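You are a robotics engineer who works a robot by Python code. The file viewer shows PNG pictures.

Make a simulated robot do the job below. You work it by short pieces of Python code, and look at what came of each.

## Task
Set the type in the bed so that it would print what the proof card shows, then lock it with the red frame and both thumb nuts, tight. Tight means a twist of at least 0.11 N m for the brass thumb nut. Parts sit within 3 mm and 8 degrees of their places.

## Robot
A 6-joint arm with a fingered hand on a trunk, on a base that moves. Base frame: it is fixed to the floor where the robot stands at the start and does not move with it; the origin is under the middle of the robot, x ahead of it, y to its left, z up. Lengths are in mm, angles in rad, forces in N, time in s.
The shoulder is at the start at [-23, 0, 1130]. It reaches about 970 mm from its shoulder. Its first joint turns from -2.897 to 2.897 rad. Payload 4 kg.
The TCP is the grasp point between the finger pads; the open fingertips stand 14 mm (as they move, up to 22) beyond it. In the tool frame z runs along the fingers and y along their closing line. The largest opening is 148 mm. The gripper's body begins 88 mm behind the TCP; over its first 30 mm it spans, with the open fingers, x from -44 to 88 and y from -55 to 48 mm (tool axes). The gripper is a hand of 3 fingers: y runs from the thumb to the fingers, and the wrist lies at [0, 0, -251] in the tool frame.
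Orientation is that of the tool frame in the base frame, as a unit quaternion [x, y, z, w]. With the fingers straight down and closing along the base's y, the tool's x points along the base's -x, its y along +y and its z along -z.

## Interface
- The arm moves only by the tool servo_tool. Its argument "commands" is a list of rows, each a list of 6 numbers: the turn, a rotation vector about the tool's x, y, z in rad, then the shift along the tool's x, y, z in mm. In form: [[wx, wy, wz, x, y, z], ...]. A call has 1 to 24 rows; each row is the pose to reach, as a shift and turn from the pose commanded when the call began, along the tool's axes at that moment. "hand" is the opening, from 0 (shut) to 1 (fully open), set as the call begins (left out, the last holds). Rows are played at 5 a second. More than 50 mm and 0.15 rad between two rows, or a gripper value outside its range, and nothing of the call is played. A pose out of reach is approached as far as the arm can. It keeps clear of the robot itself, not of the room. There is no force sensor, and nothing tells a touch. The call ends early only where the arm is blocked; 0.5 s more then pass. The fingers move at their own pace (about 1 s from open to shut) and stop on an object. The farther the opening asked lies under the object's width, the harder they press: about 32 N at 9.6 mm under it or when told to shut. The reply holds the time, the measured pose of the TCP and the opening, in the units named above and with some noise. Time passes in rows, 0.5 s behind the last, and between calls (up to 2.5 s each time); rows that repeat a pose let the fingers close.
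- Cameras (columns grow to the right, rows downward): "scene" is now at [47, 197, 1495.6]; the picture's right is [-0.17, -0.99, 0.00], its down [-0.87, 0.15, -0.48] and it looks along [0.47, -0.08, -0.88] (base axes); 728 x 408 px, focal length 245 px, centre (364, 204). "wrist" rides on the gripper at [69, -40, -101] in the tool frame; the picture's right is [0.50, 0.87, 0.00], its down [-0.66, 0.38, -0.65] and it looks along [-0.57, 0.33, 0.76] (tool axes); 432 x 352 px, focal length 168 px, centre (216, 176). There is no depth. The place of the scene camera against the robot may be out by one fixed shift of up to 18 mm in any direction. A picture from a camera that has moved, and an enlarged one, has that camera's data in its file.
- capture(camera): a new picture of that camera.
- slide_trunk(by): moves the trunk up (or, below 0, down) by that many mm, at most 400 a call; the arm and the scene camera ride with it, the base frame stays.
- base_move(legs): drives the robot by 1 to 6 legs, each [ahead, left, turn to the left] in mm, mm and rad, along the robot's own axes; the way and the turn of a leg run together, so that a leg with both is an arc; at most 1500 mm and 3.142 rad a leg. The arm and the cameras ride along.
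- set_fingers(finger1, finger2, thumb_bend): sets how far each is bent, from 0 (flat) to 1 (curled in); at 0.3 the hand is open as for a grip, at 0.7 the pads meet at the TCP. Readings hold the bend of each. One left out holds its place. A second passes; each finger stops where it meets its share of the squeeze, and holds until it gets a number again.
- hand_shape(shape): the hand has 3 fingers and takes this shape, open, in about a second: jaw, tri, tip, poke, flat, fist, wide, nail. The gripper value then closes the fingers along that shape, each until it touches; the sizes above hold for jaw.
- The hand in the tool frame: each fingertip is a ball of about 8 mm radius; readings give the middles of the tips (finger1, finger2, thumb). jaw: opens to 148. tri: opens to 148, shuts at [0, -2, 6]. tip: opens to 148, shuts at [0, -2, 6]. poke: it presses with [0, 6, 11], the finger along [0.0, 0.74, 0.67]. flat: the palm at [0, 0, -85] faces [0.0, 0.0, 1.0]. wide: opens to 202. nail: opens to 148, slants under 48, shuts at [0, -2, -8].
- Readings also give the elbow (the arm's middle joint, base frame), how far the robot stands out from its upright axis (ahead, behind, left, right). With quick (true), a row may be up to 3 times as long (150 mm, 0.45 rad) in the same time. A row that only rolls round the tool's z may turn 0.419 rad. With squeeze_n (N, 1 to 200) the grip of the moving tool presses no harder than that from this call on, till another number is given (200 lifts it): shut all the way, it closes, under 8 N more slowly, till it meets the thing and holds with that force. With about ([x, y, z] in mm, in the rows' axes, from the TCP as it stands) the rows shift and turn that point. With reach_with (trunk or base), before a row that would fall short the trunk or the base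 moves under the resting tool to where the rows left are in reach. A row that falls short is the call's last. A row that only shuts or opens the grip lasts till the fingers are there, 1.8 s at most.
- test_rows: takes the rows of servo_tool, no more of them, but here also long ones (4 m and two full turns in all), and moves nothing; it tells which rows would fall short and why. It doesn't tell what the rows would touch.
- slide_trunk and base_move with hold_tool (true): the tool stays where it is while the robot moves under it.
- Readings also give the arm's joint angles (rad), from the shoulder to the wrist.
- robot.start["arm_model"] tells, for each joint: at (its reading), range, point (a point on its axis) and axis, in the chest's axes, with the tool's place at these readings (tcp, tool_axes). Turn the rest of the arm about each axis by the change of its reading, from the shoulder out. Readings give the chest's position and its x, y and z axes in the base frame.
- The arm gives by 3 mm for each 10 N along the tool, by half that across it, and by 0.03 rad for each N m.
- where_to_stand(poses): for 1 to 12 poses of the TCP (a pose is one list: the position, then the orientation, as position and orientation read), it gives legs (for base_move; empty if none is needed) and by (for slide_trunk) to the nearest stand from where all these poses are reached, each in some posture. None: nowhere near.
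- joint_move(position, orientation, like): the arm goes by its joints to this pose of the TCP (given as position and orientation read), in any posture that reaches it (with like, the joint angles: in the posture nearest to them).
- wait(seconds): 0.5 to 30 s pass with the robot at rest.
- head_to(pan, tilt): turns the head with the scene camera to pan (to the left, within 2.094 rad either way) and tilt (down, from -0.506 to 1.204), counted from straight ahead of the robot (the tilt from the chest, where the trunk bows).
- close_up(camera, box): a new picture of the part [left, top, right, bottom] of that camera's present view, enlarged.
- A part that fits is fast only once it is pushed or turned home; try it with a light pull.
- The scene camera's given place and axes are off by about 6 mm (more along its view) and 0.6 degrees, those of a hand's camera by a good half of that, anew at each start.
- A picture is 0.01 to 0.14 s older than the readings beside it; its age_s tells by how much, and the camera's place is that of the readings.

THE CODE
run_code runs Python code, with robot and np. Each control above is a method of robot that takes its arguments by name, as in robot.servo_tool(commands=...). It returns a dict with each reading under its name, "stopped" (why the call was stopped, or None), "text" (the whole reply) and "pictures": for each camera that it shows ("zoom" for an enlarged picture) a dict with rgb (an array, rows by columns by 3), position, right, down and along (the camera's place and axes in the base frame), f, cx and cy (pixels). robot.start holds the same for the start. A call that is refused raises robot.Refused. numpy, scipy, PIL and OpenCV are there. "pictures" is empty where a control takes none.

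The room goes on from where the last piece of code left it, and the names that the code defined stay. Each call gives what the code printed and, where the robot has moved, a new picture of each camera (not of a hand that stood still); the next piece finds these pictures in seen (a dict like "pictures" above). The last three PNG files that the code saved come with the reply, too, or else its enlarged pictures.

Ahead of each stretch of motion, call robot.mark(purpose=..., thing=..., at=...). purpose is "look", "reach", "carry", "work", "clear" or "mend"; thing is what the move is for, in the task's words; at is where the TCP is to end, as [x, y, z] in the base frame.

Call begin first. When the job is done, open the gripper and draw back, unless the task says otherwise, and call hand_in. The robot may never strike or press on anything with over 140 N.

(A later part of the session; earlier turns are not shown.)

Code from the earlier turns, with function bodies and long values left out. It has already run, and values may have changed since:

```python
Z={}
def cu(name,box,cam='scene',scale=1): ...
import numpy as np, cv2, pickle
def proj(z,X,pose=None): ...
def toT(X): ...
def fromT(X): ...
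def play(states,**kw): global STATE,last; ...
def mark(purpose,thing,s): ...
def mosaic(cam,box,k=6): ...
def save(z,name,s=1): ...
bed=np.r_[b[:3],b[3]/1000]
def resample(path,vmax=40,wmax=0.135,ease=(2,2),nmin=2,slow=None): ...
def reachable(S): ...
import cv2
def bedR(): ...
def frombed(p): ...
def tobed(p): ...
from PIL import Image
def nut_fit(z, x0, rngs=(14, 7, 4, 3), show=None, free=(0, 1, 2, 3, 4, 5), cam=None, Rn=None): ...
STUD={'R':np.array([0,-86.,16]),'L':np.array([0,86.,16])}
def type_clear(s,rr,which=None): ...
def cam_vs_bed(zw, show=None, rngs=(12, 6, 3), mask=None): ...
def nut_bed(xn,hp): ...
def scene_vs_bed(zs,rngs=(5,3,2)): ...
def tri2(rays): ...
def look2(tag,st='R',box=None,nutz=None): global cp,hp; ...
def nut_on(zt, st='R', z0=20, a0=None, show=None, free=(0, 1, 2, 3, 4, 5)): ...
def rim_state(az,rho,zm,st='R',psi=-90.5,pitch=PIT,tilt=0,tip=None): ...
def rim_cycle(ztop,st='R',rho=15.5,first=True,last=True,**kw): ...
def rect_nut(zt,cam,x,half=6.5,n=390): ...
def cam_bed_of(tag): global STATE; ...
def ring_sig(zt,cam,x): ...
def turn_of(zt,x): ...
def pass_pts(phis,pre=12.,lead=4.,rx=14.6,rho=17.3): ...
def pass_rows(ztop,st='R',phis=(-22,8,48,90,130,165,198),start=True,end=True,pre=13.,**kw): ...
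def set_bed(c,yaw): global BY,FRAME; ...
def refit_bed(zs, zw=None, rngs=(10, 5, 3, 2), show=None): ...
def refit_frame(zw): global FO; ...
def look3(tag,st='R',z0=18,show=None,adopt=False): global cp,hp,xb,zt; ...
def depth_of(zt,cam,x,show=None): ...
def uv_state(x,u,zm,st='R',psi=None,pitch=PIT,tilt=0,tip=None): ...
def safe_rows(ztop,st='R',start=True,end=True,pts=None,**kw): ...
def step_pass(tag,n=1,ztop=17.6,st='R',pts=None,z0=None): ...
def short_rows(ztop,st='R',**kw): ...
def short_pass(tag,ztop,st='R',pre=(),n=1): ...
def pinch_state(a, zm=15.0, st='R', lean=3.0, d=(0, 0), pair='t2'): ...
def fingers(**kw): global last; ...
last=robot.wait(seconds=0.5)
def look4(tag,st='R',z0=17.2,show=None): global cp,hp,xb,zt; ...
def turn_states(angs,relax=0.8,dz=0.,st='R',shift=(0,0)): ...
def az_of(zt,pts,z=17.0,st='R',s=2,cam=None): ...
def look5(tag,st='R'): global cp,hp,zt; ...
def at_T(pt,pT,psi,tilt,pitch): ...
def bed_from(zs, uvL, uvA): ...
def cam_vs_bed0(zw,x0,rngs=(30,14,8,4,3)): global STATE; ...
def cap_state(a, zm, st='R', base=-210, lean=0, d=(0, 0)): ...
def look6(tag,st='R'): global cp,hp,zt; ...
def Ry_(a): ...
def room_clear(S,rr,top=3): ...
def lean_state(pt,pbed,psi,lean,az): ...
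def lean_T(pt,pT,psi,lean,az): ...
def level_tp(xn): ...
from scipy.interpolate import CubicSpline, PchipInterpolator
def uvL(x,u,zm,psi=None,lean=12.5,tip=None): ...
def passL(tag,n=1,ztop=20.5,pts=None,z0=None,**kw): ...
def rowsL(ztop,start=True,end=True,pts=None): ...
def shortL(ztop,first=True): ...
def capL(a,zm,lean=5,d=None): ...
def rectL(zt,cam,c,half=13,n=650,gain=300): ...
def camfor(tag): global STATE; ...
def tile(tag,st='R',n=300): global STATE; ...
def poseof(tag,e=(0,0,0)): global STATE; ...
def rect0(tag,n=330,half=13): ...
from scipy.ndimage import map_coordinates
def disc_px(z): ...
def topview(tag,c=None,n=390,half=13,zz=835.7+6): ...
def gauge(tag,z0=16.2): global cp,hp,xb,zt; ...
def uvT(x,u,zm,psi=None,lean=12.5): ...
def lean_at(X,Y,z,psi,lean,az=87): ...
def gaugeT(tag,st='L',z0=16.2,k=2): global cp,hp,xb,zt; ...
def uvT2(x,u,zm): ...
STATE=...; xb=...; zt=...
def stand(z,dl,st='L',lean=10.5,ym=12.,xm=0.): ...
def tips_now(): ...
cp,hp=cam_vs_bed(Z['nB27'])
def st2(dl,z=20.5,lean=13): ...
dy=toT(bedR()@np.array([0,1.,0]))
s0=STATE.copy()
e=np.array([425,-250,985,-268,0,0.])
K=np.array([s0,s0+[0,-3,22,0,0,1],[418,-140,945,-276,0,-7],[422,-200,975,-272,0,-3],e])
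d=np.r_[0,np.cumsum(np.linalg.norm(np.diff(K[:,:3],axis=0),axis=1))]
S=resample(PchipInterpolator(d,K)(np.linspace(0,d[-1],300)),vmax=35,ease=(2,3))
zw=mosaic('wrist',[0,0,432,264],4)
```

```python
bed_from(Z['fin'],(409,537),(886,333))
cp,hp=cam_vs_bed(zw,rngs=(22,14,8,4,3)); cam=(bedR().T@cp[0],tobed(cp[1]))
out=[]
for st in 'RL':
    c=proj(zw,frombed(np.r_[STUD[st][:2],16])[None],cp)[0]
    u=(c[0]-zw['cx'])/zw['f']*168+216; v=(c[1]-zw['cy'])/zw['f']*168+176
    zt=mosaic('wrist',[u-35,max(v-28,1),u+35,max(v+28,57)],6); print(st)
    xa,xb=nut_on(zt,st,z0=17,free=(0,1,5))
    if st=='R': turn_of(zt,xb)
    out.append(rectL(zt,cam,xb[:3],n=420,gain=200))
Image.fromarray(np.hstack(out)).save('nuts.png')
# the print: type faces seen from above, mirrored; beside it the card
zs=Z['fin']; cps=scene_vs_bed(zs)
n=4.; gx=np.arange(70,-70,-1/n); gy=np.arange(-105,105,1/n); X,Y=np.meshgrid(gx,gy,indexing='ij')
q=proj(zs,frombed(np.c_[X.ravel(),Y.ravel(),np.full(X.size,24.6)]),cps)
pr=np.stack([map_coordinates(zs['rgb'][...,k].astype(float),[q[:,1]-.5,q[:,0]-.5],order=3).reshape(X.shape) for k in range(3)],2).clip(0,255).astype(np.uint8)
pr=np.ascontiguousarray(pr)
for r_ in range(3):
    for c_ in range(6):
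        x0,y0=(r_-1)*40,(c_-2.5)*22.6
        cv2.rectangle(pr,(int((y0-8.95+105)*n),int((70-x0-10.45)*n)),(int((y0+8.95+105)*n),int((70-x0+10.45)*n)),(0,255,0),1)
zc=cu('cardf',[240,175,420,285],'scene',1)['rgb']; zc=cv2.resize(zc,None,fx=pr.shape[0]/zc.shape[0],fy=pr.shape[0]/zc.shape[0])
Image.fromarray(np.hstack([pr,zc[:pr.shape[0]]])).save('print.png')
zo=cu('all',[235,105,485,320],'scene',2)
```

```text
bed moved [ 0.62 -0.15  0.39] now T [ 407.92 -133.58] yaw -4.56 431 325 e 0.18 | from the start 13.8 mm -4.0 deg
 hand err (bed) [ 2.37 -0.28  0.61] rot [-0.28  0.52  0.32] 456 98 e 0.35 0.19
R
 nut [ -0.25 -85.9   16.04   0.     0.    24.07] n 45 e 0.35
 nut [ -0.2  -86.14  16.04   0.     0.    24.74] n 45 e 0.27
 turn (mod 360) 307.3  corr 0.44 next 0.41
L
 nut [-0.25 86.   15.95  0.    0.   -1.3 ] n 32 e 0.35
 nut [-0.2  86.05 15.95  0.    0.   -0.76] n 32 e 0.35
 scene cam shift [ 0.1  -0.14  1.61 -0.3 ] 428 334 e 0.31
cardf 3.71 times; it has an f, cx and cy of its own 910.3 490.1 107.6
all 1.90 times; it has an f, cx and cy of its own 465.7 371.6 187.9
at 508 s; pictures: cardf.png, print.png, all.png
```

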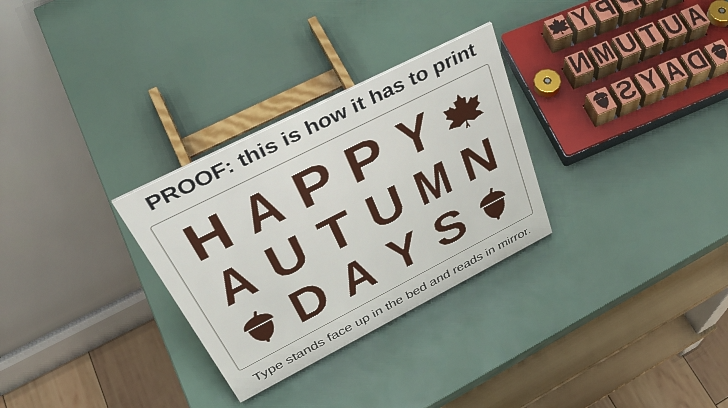

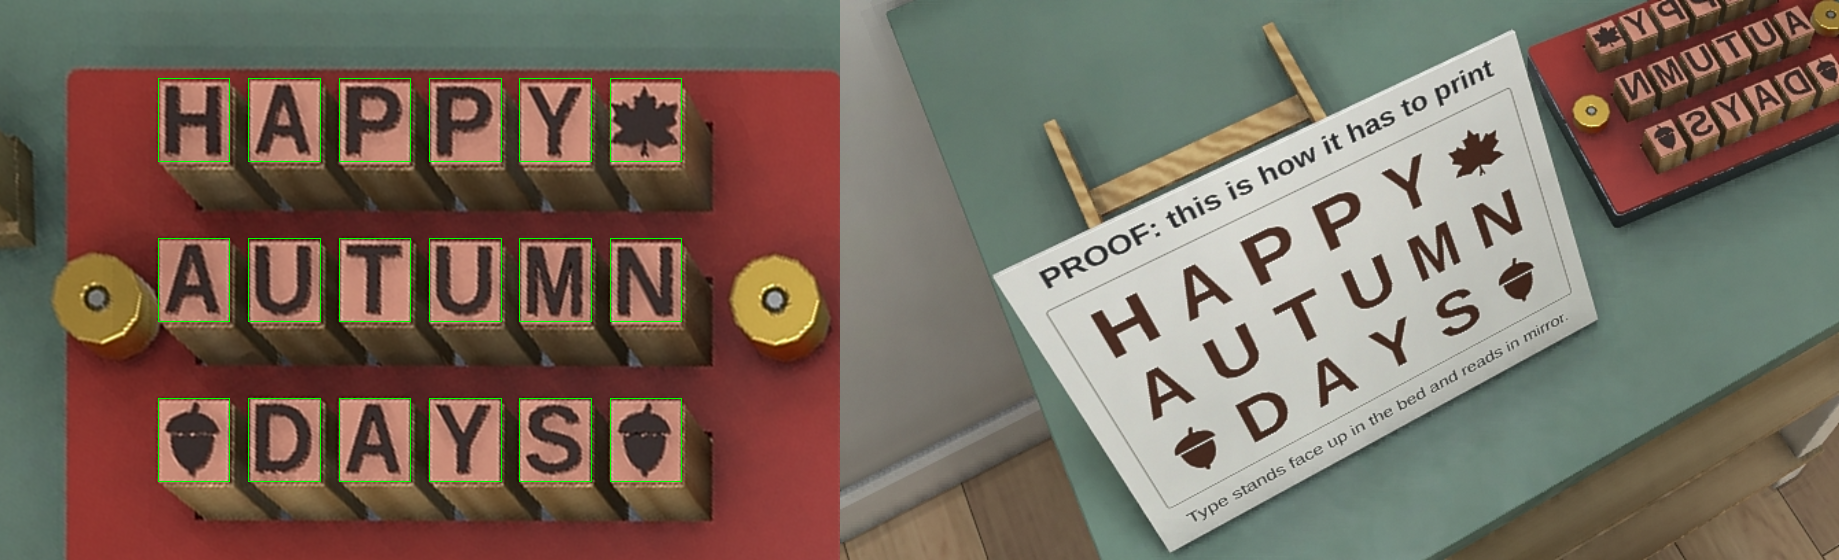

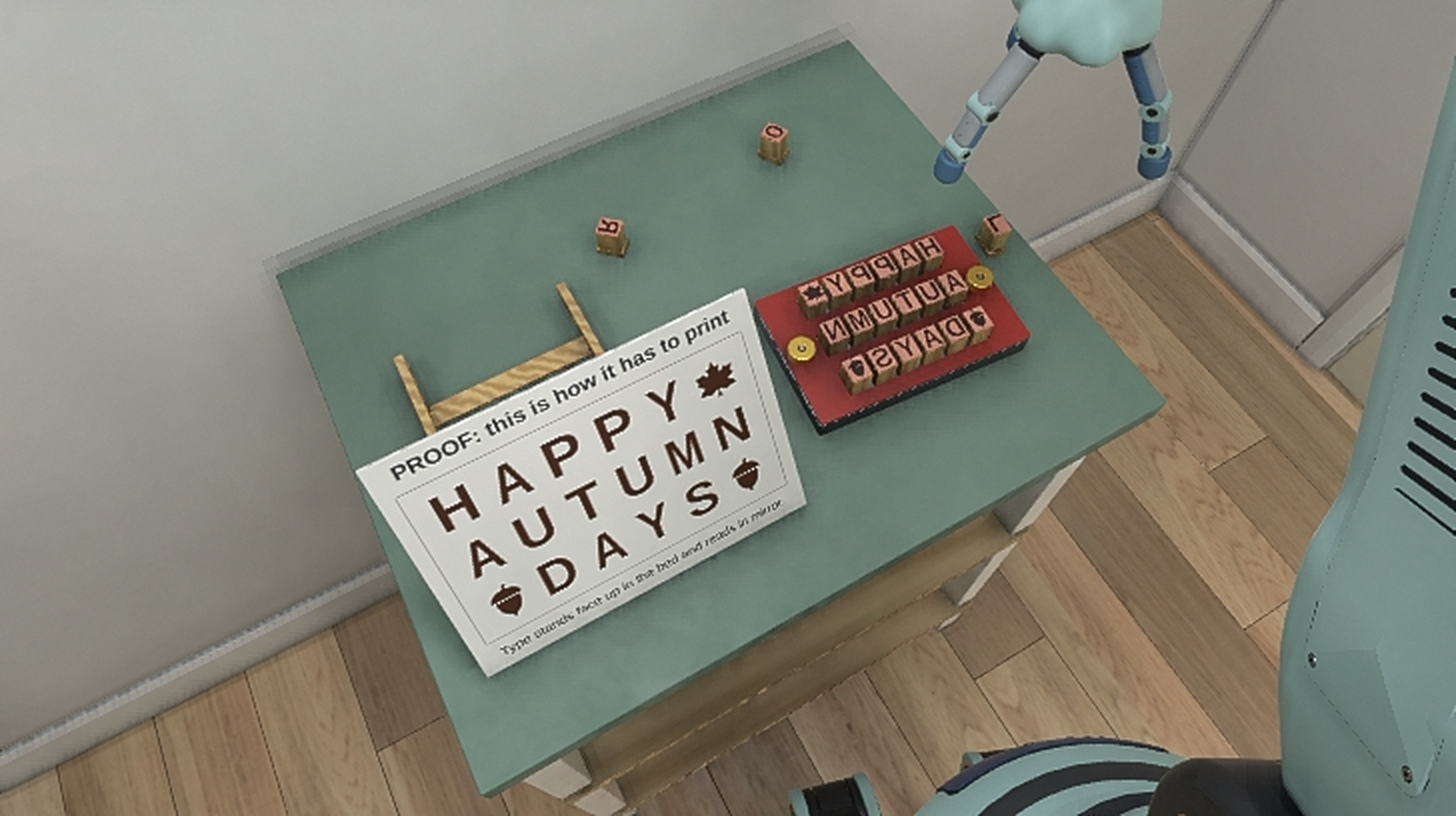

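```python
b_fin=np.array(bed).copy(); S_keep=STATE.copy(); ims=[]
def a_tile(tag,e=(0,0,0)):
    global cp,hp,STATE
    STATE=Z[tag]['state'].copy(); cp,hp=cam_vs_bed0(Z[tag],np.array(e,float)); zt=Z[tag+'z']; cam=(bedR().T@cp[0],tobed(cp[1]))
    x=nut_fit(zt,[-0.25,-85.9,16.3,0,0,23],rngs=(14,7,4,3),cam=cam,Rn=np.eye(3),free=(0,1,5))
    im=rectL(zt,cam,x[:3],n=420,gain=200); cv2.putText(im,tag,(5,20),0,0.7,255,2); return im
try:
    bed_from(Z['rm10s'],(367,487),(882,335)); refit_bed(Z['pn4s'],rngs=(5,3,2))
    ims+=[a_tile('pn4')]
    set_bed(fromT([408.1,-117.0,0]),np.radians(-3.06+19.6))
    ims+=[a_tile('cp0'),a_tile('cp3')]
finally:
    set_bed(b_fin[:2],b_fin[3]); STATE=S_keep
Image.fromarray(np.hstack(ims+[out[0]])).save('nuts.png')
```

```text
bed moved [ 1.21 -0.05  0.62] now T [ 397.04 -104.65] yaw -11.81 360 237 e 0.21 | from the start 22.3 mm -11.3 deg
 bed moved [0.25 0.04 0.03] now T [ 397.29 -104.7 ] yaw -11.78 348 231 e 0.22 | from the start 22.1 mm -11.2 deg
 hand err (bed) [0.17 0.54 1.7 ] rot [0.05 0.18 0.12] 407 130 e 0.33 0.21
 nut [  0.19 -85.9   16.3    0.     0.    21.53] n 52 e 0.39
 hand err (bed) [ 1.28 -0.14  0.28] rot [0.11 0.21 0.23] 232 87 e 1.00 0.07
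 nut [  0.31 -85.86  16.3    0.     0.    23.13] n 48 e 0.17
 hand err (bed) [ 2.17 -0.27  1.64] rot [-0.31  0.03  0.24] 225 75 e 0.67 0.07
 nut [  0.19 -86.05  16.3    0.     0.    24.35] n 34 e 0.59
at 508 s; pictures: nuts.png
```

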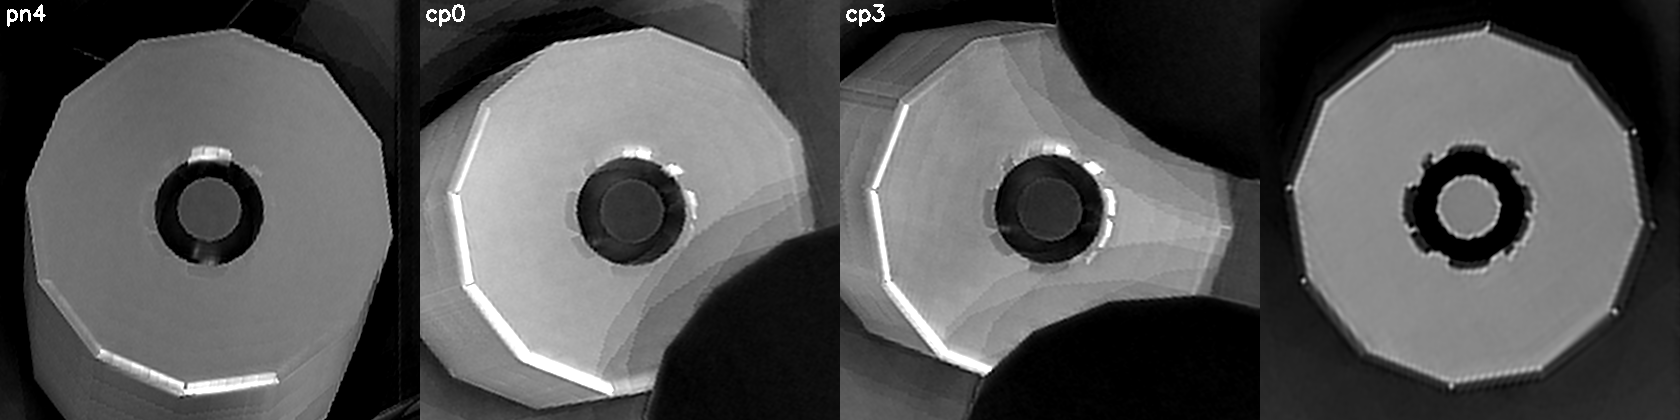

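Request:
hand_in()

```text
Handed in.
```

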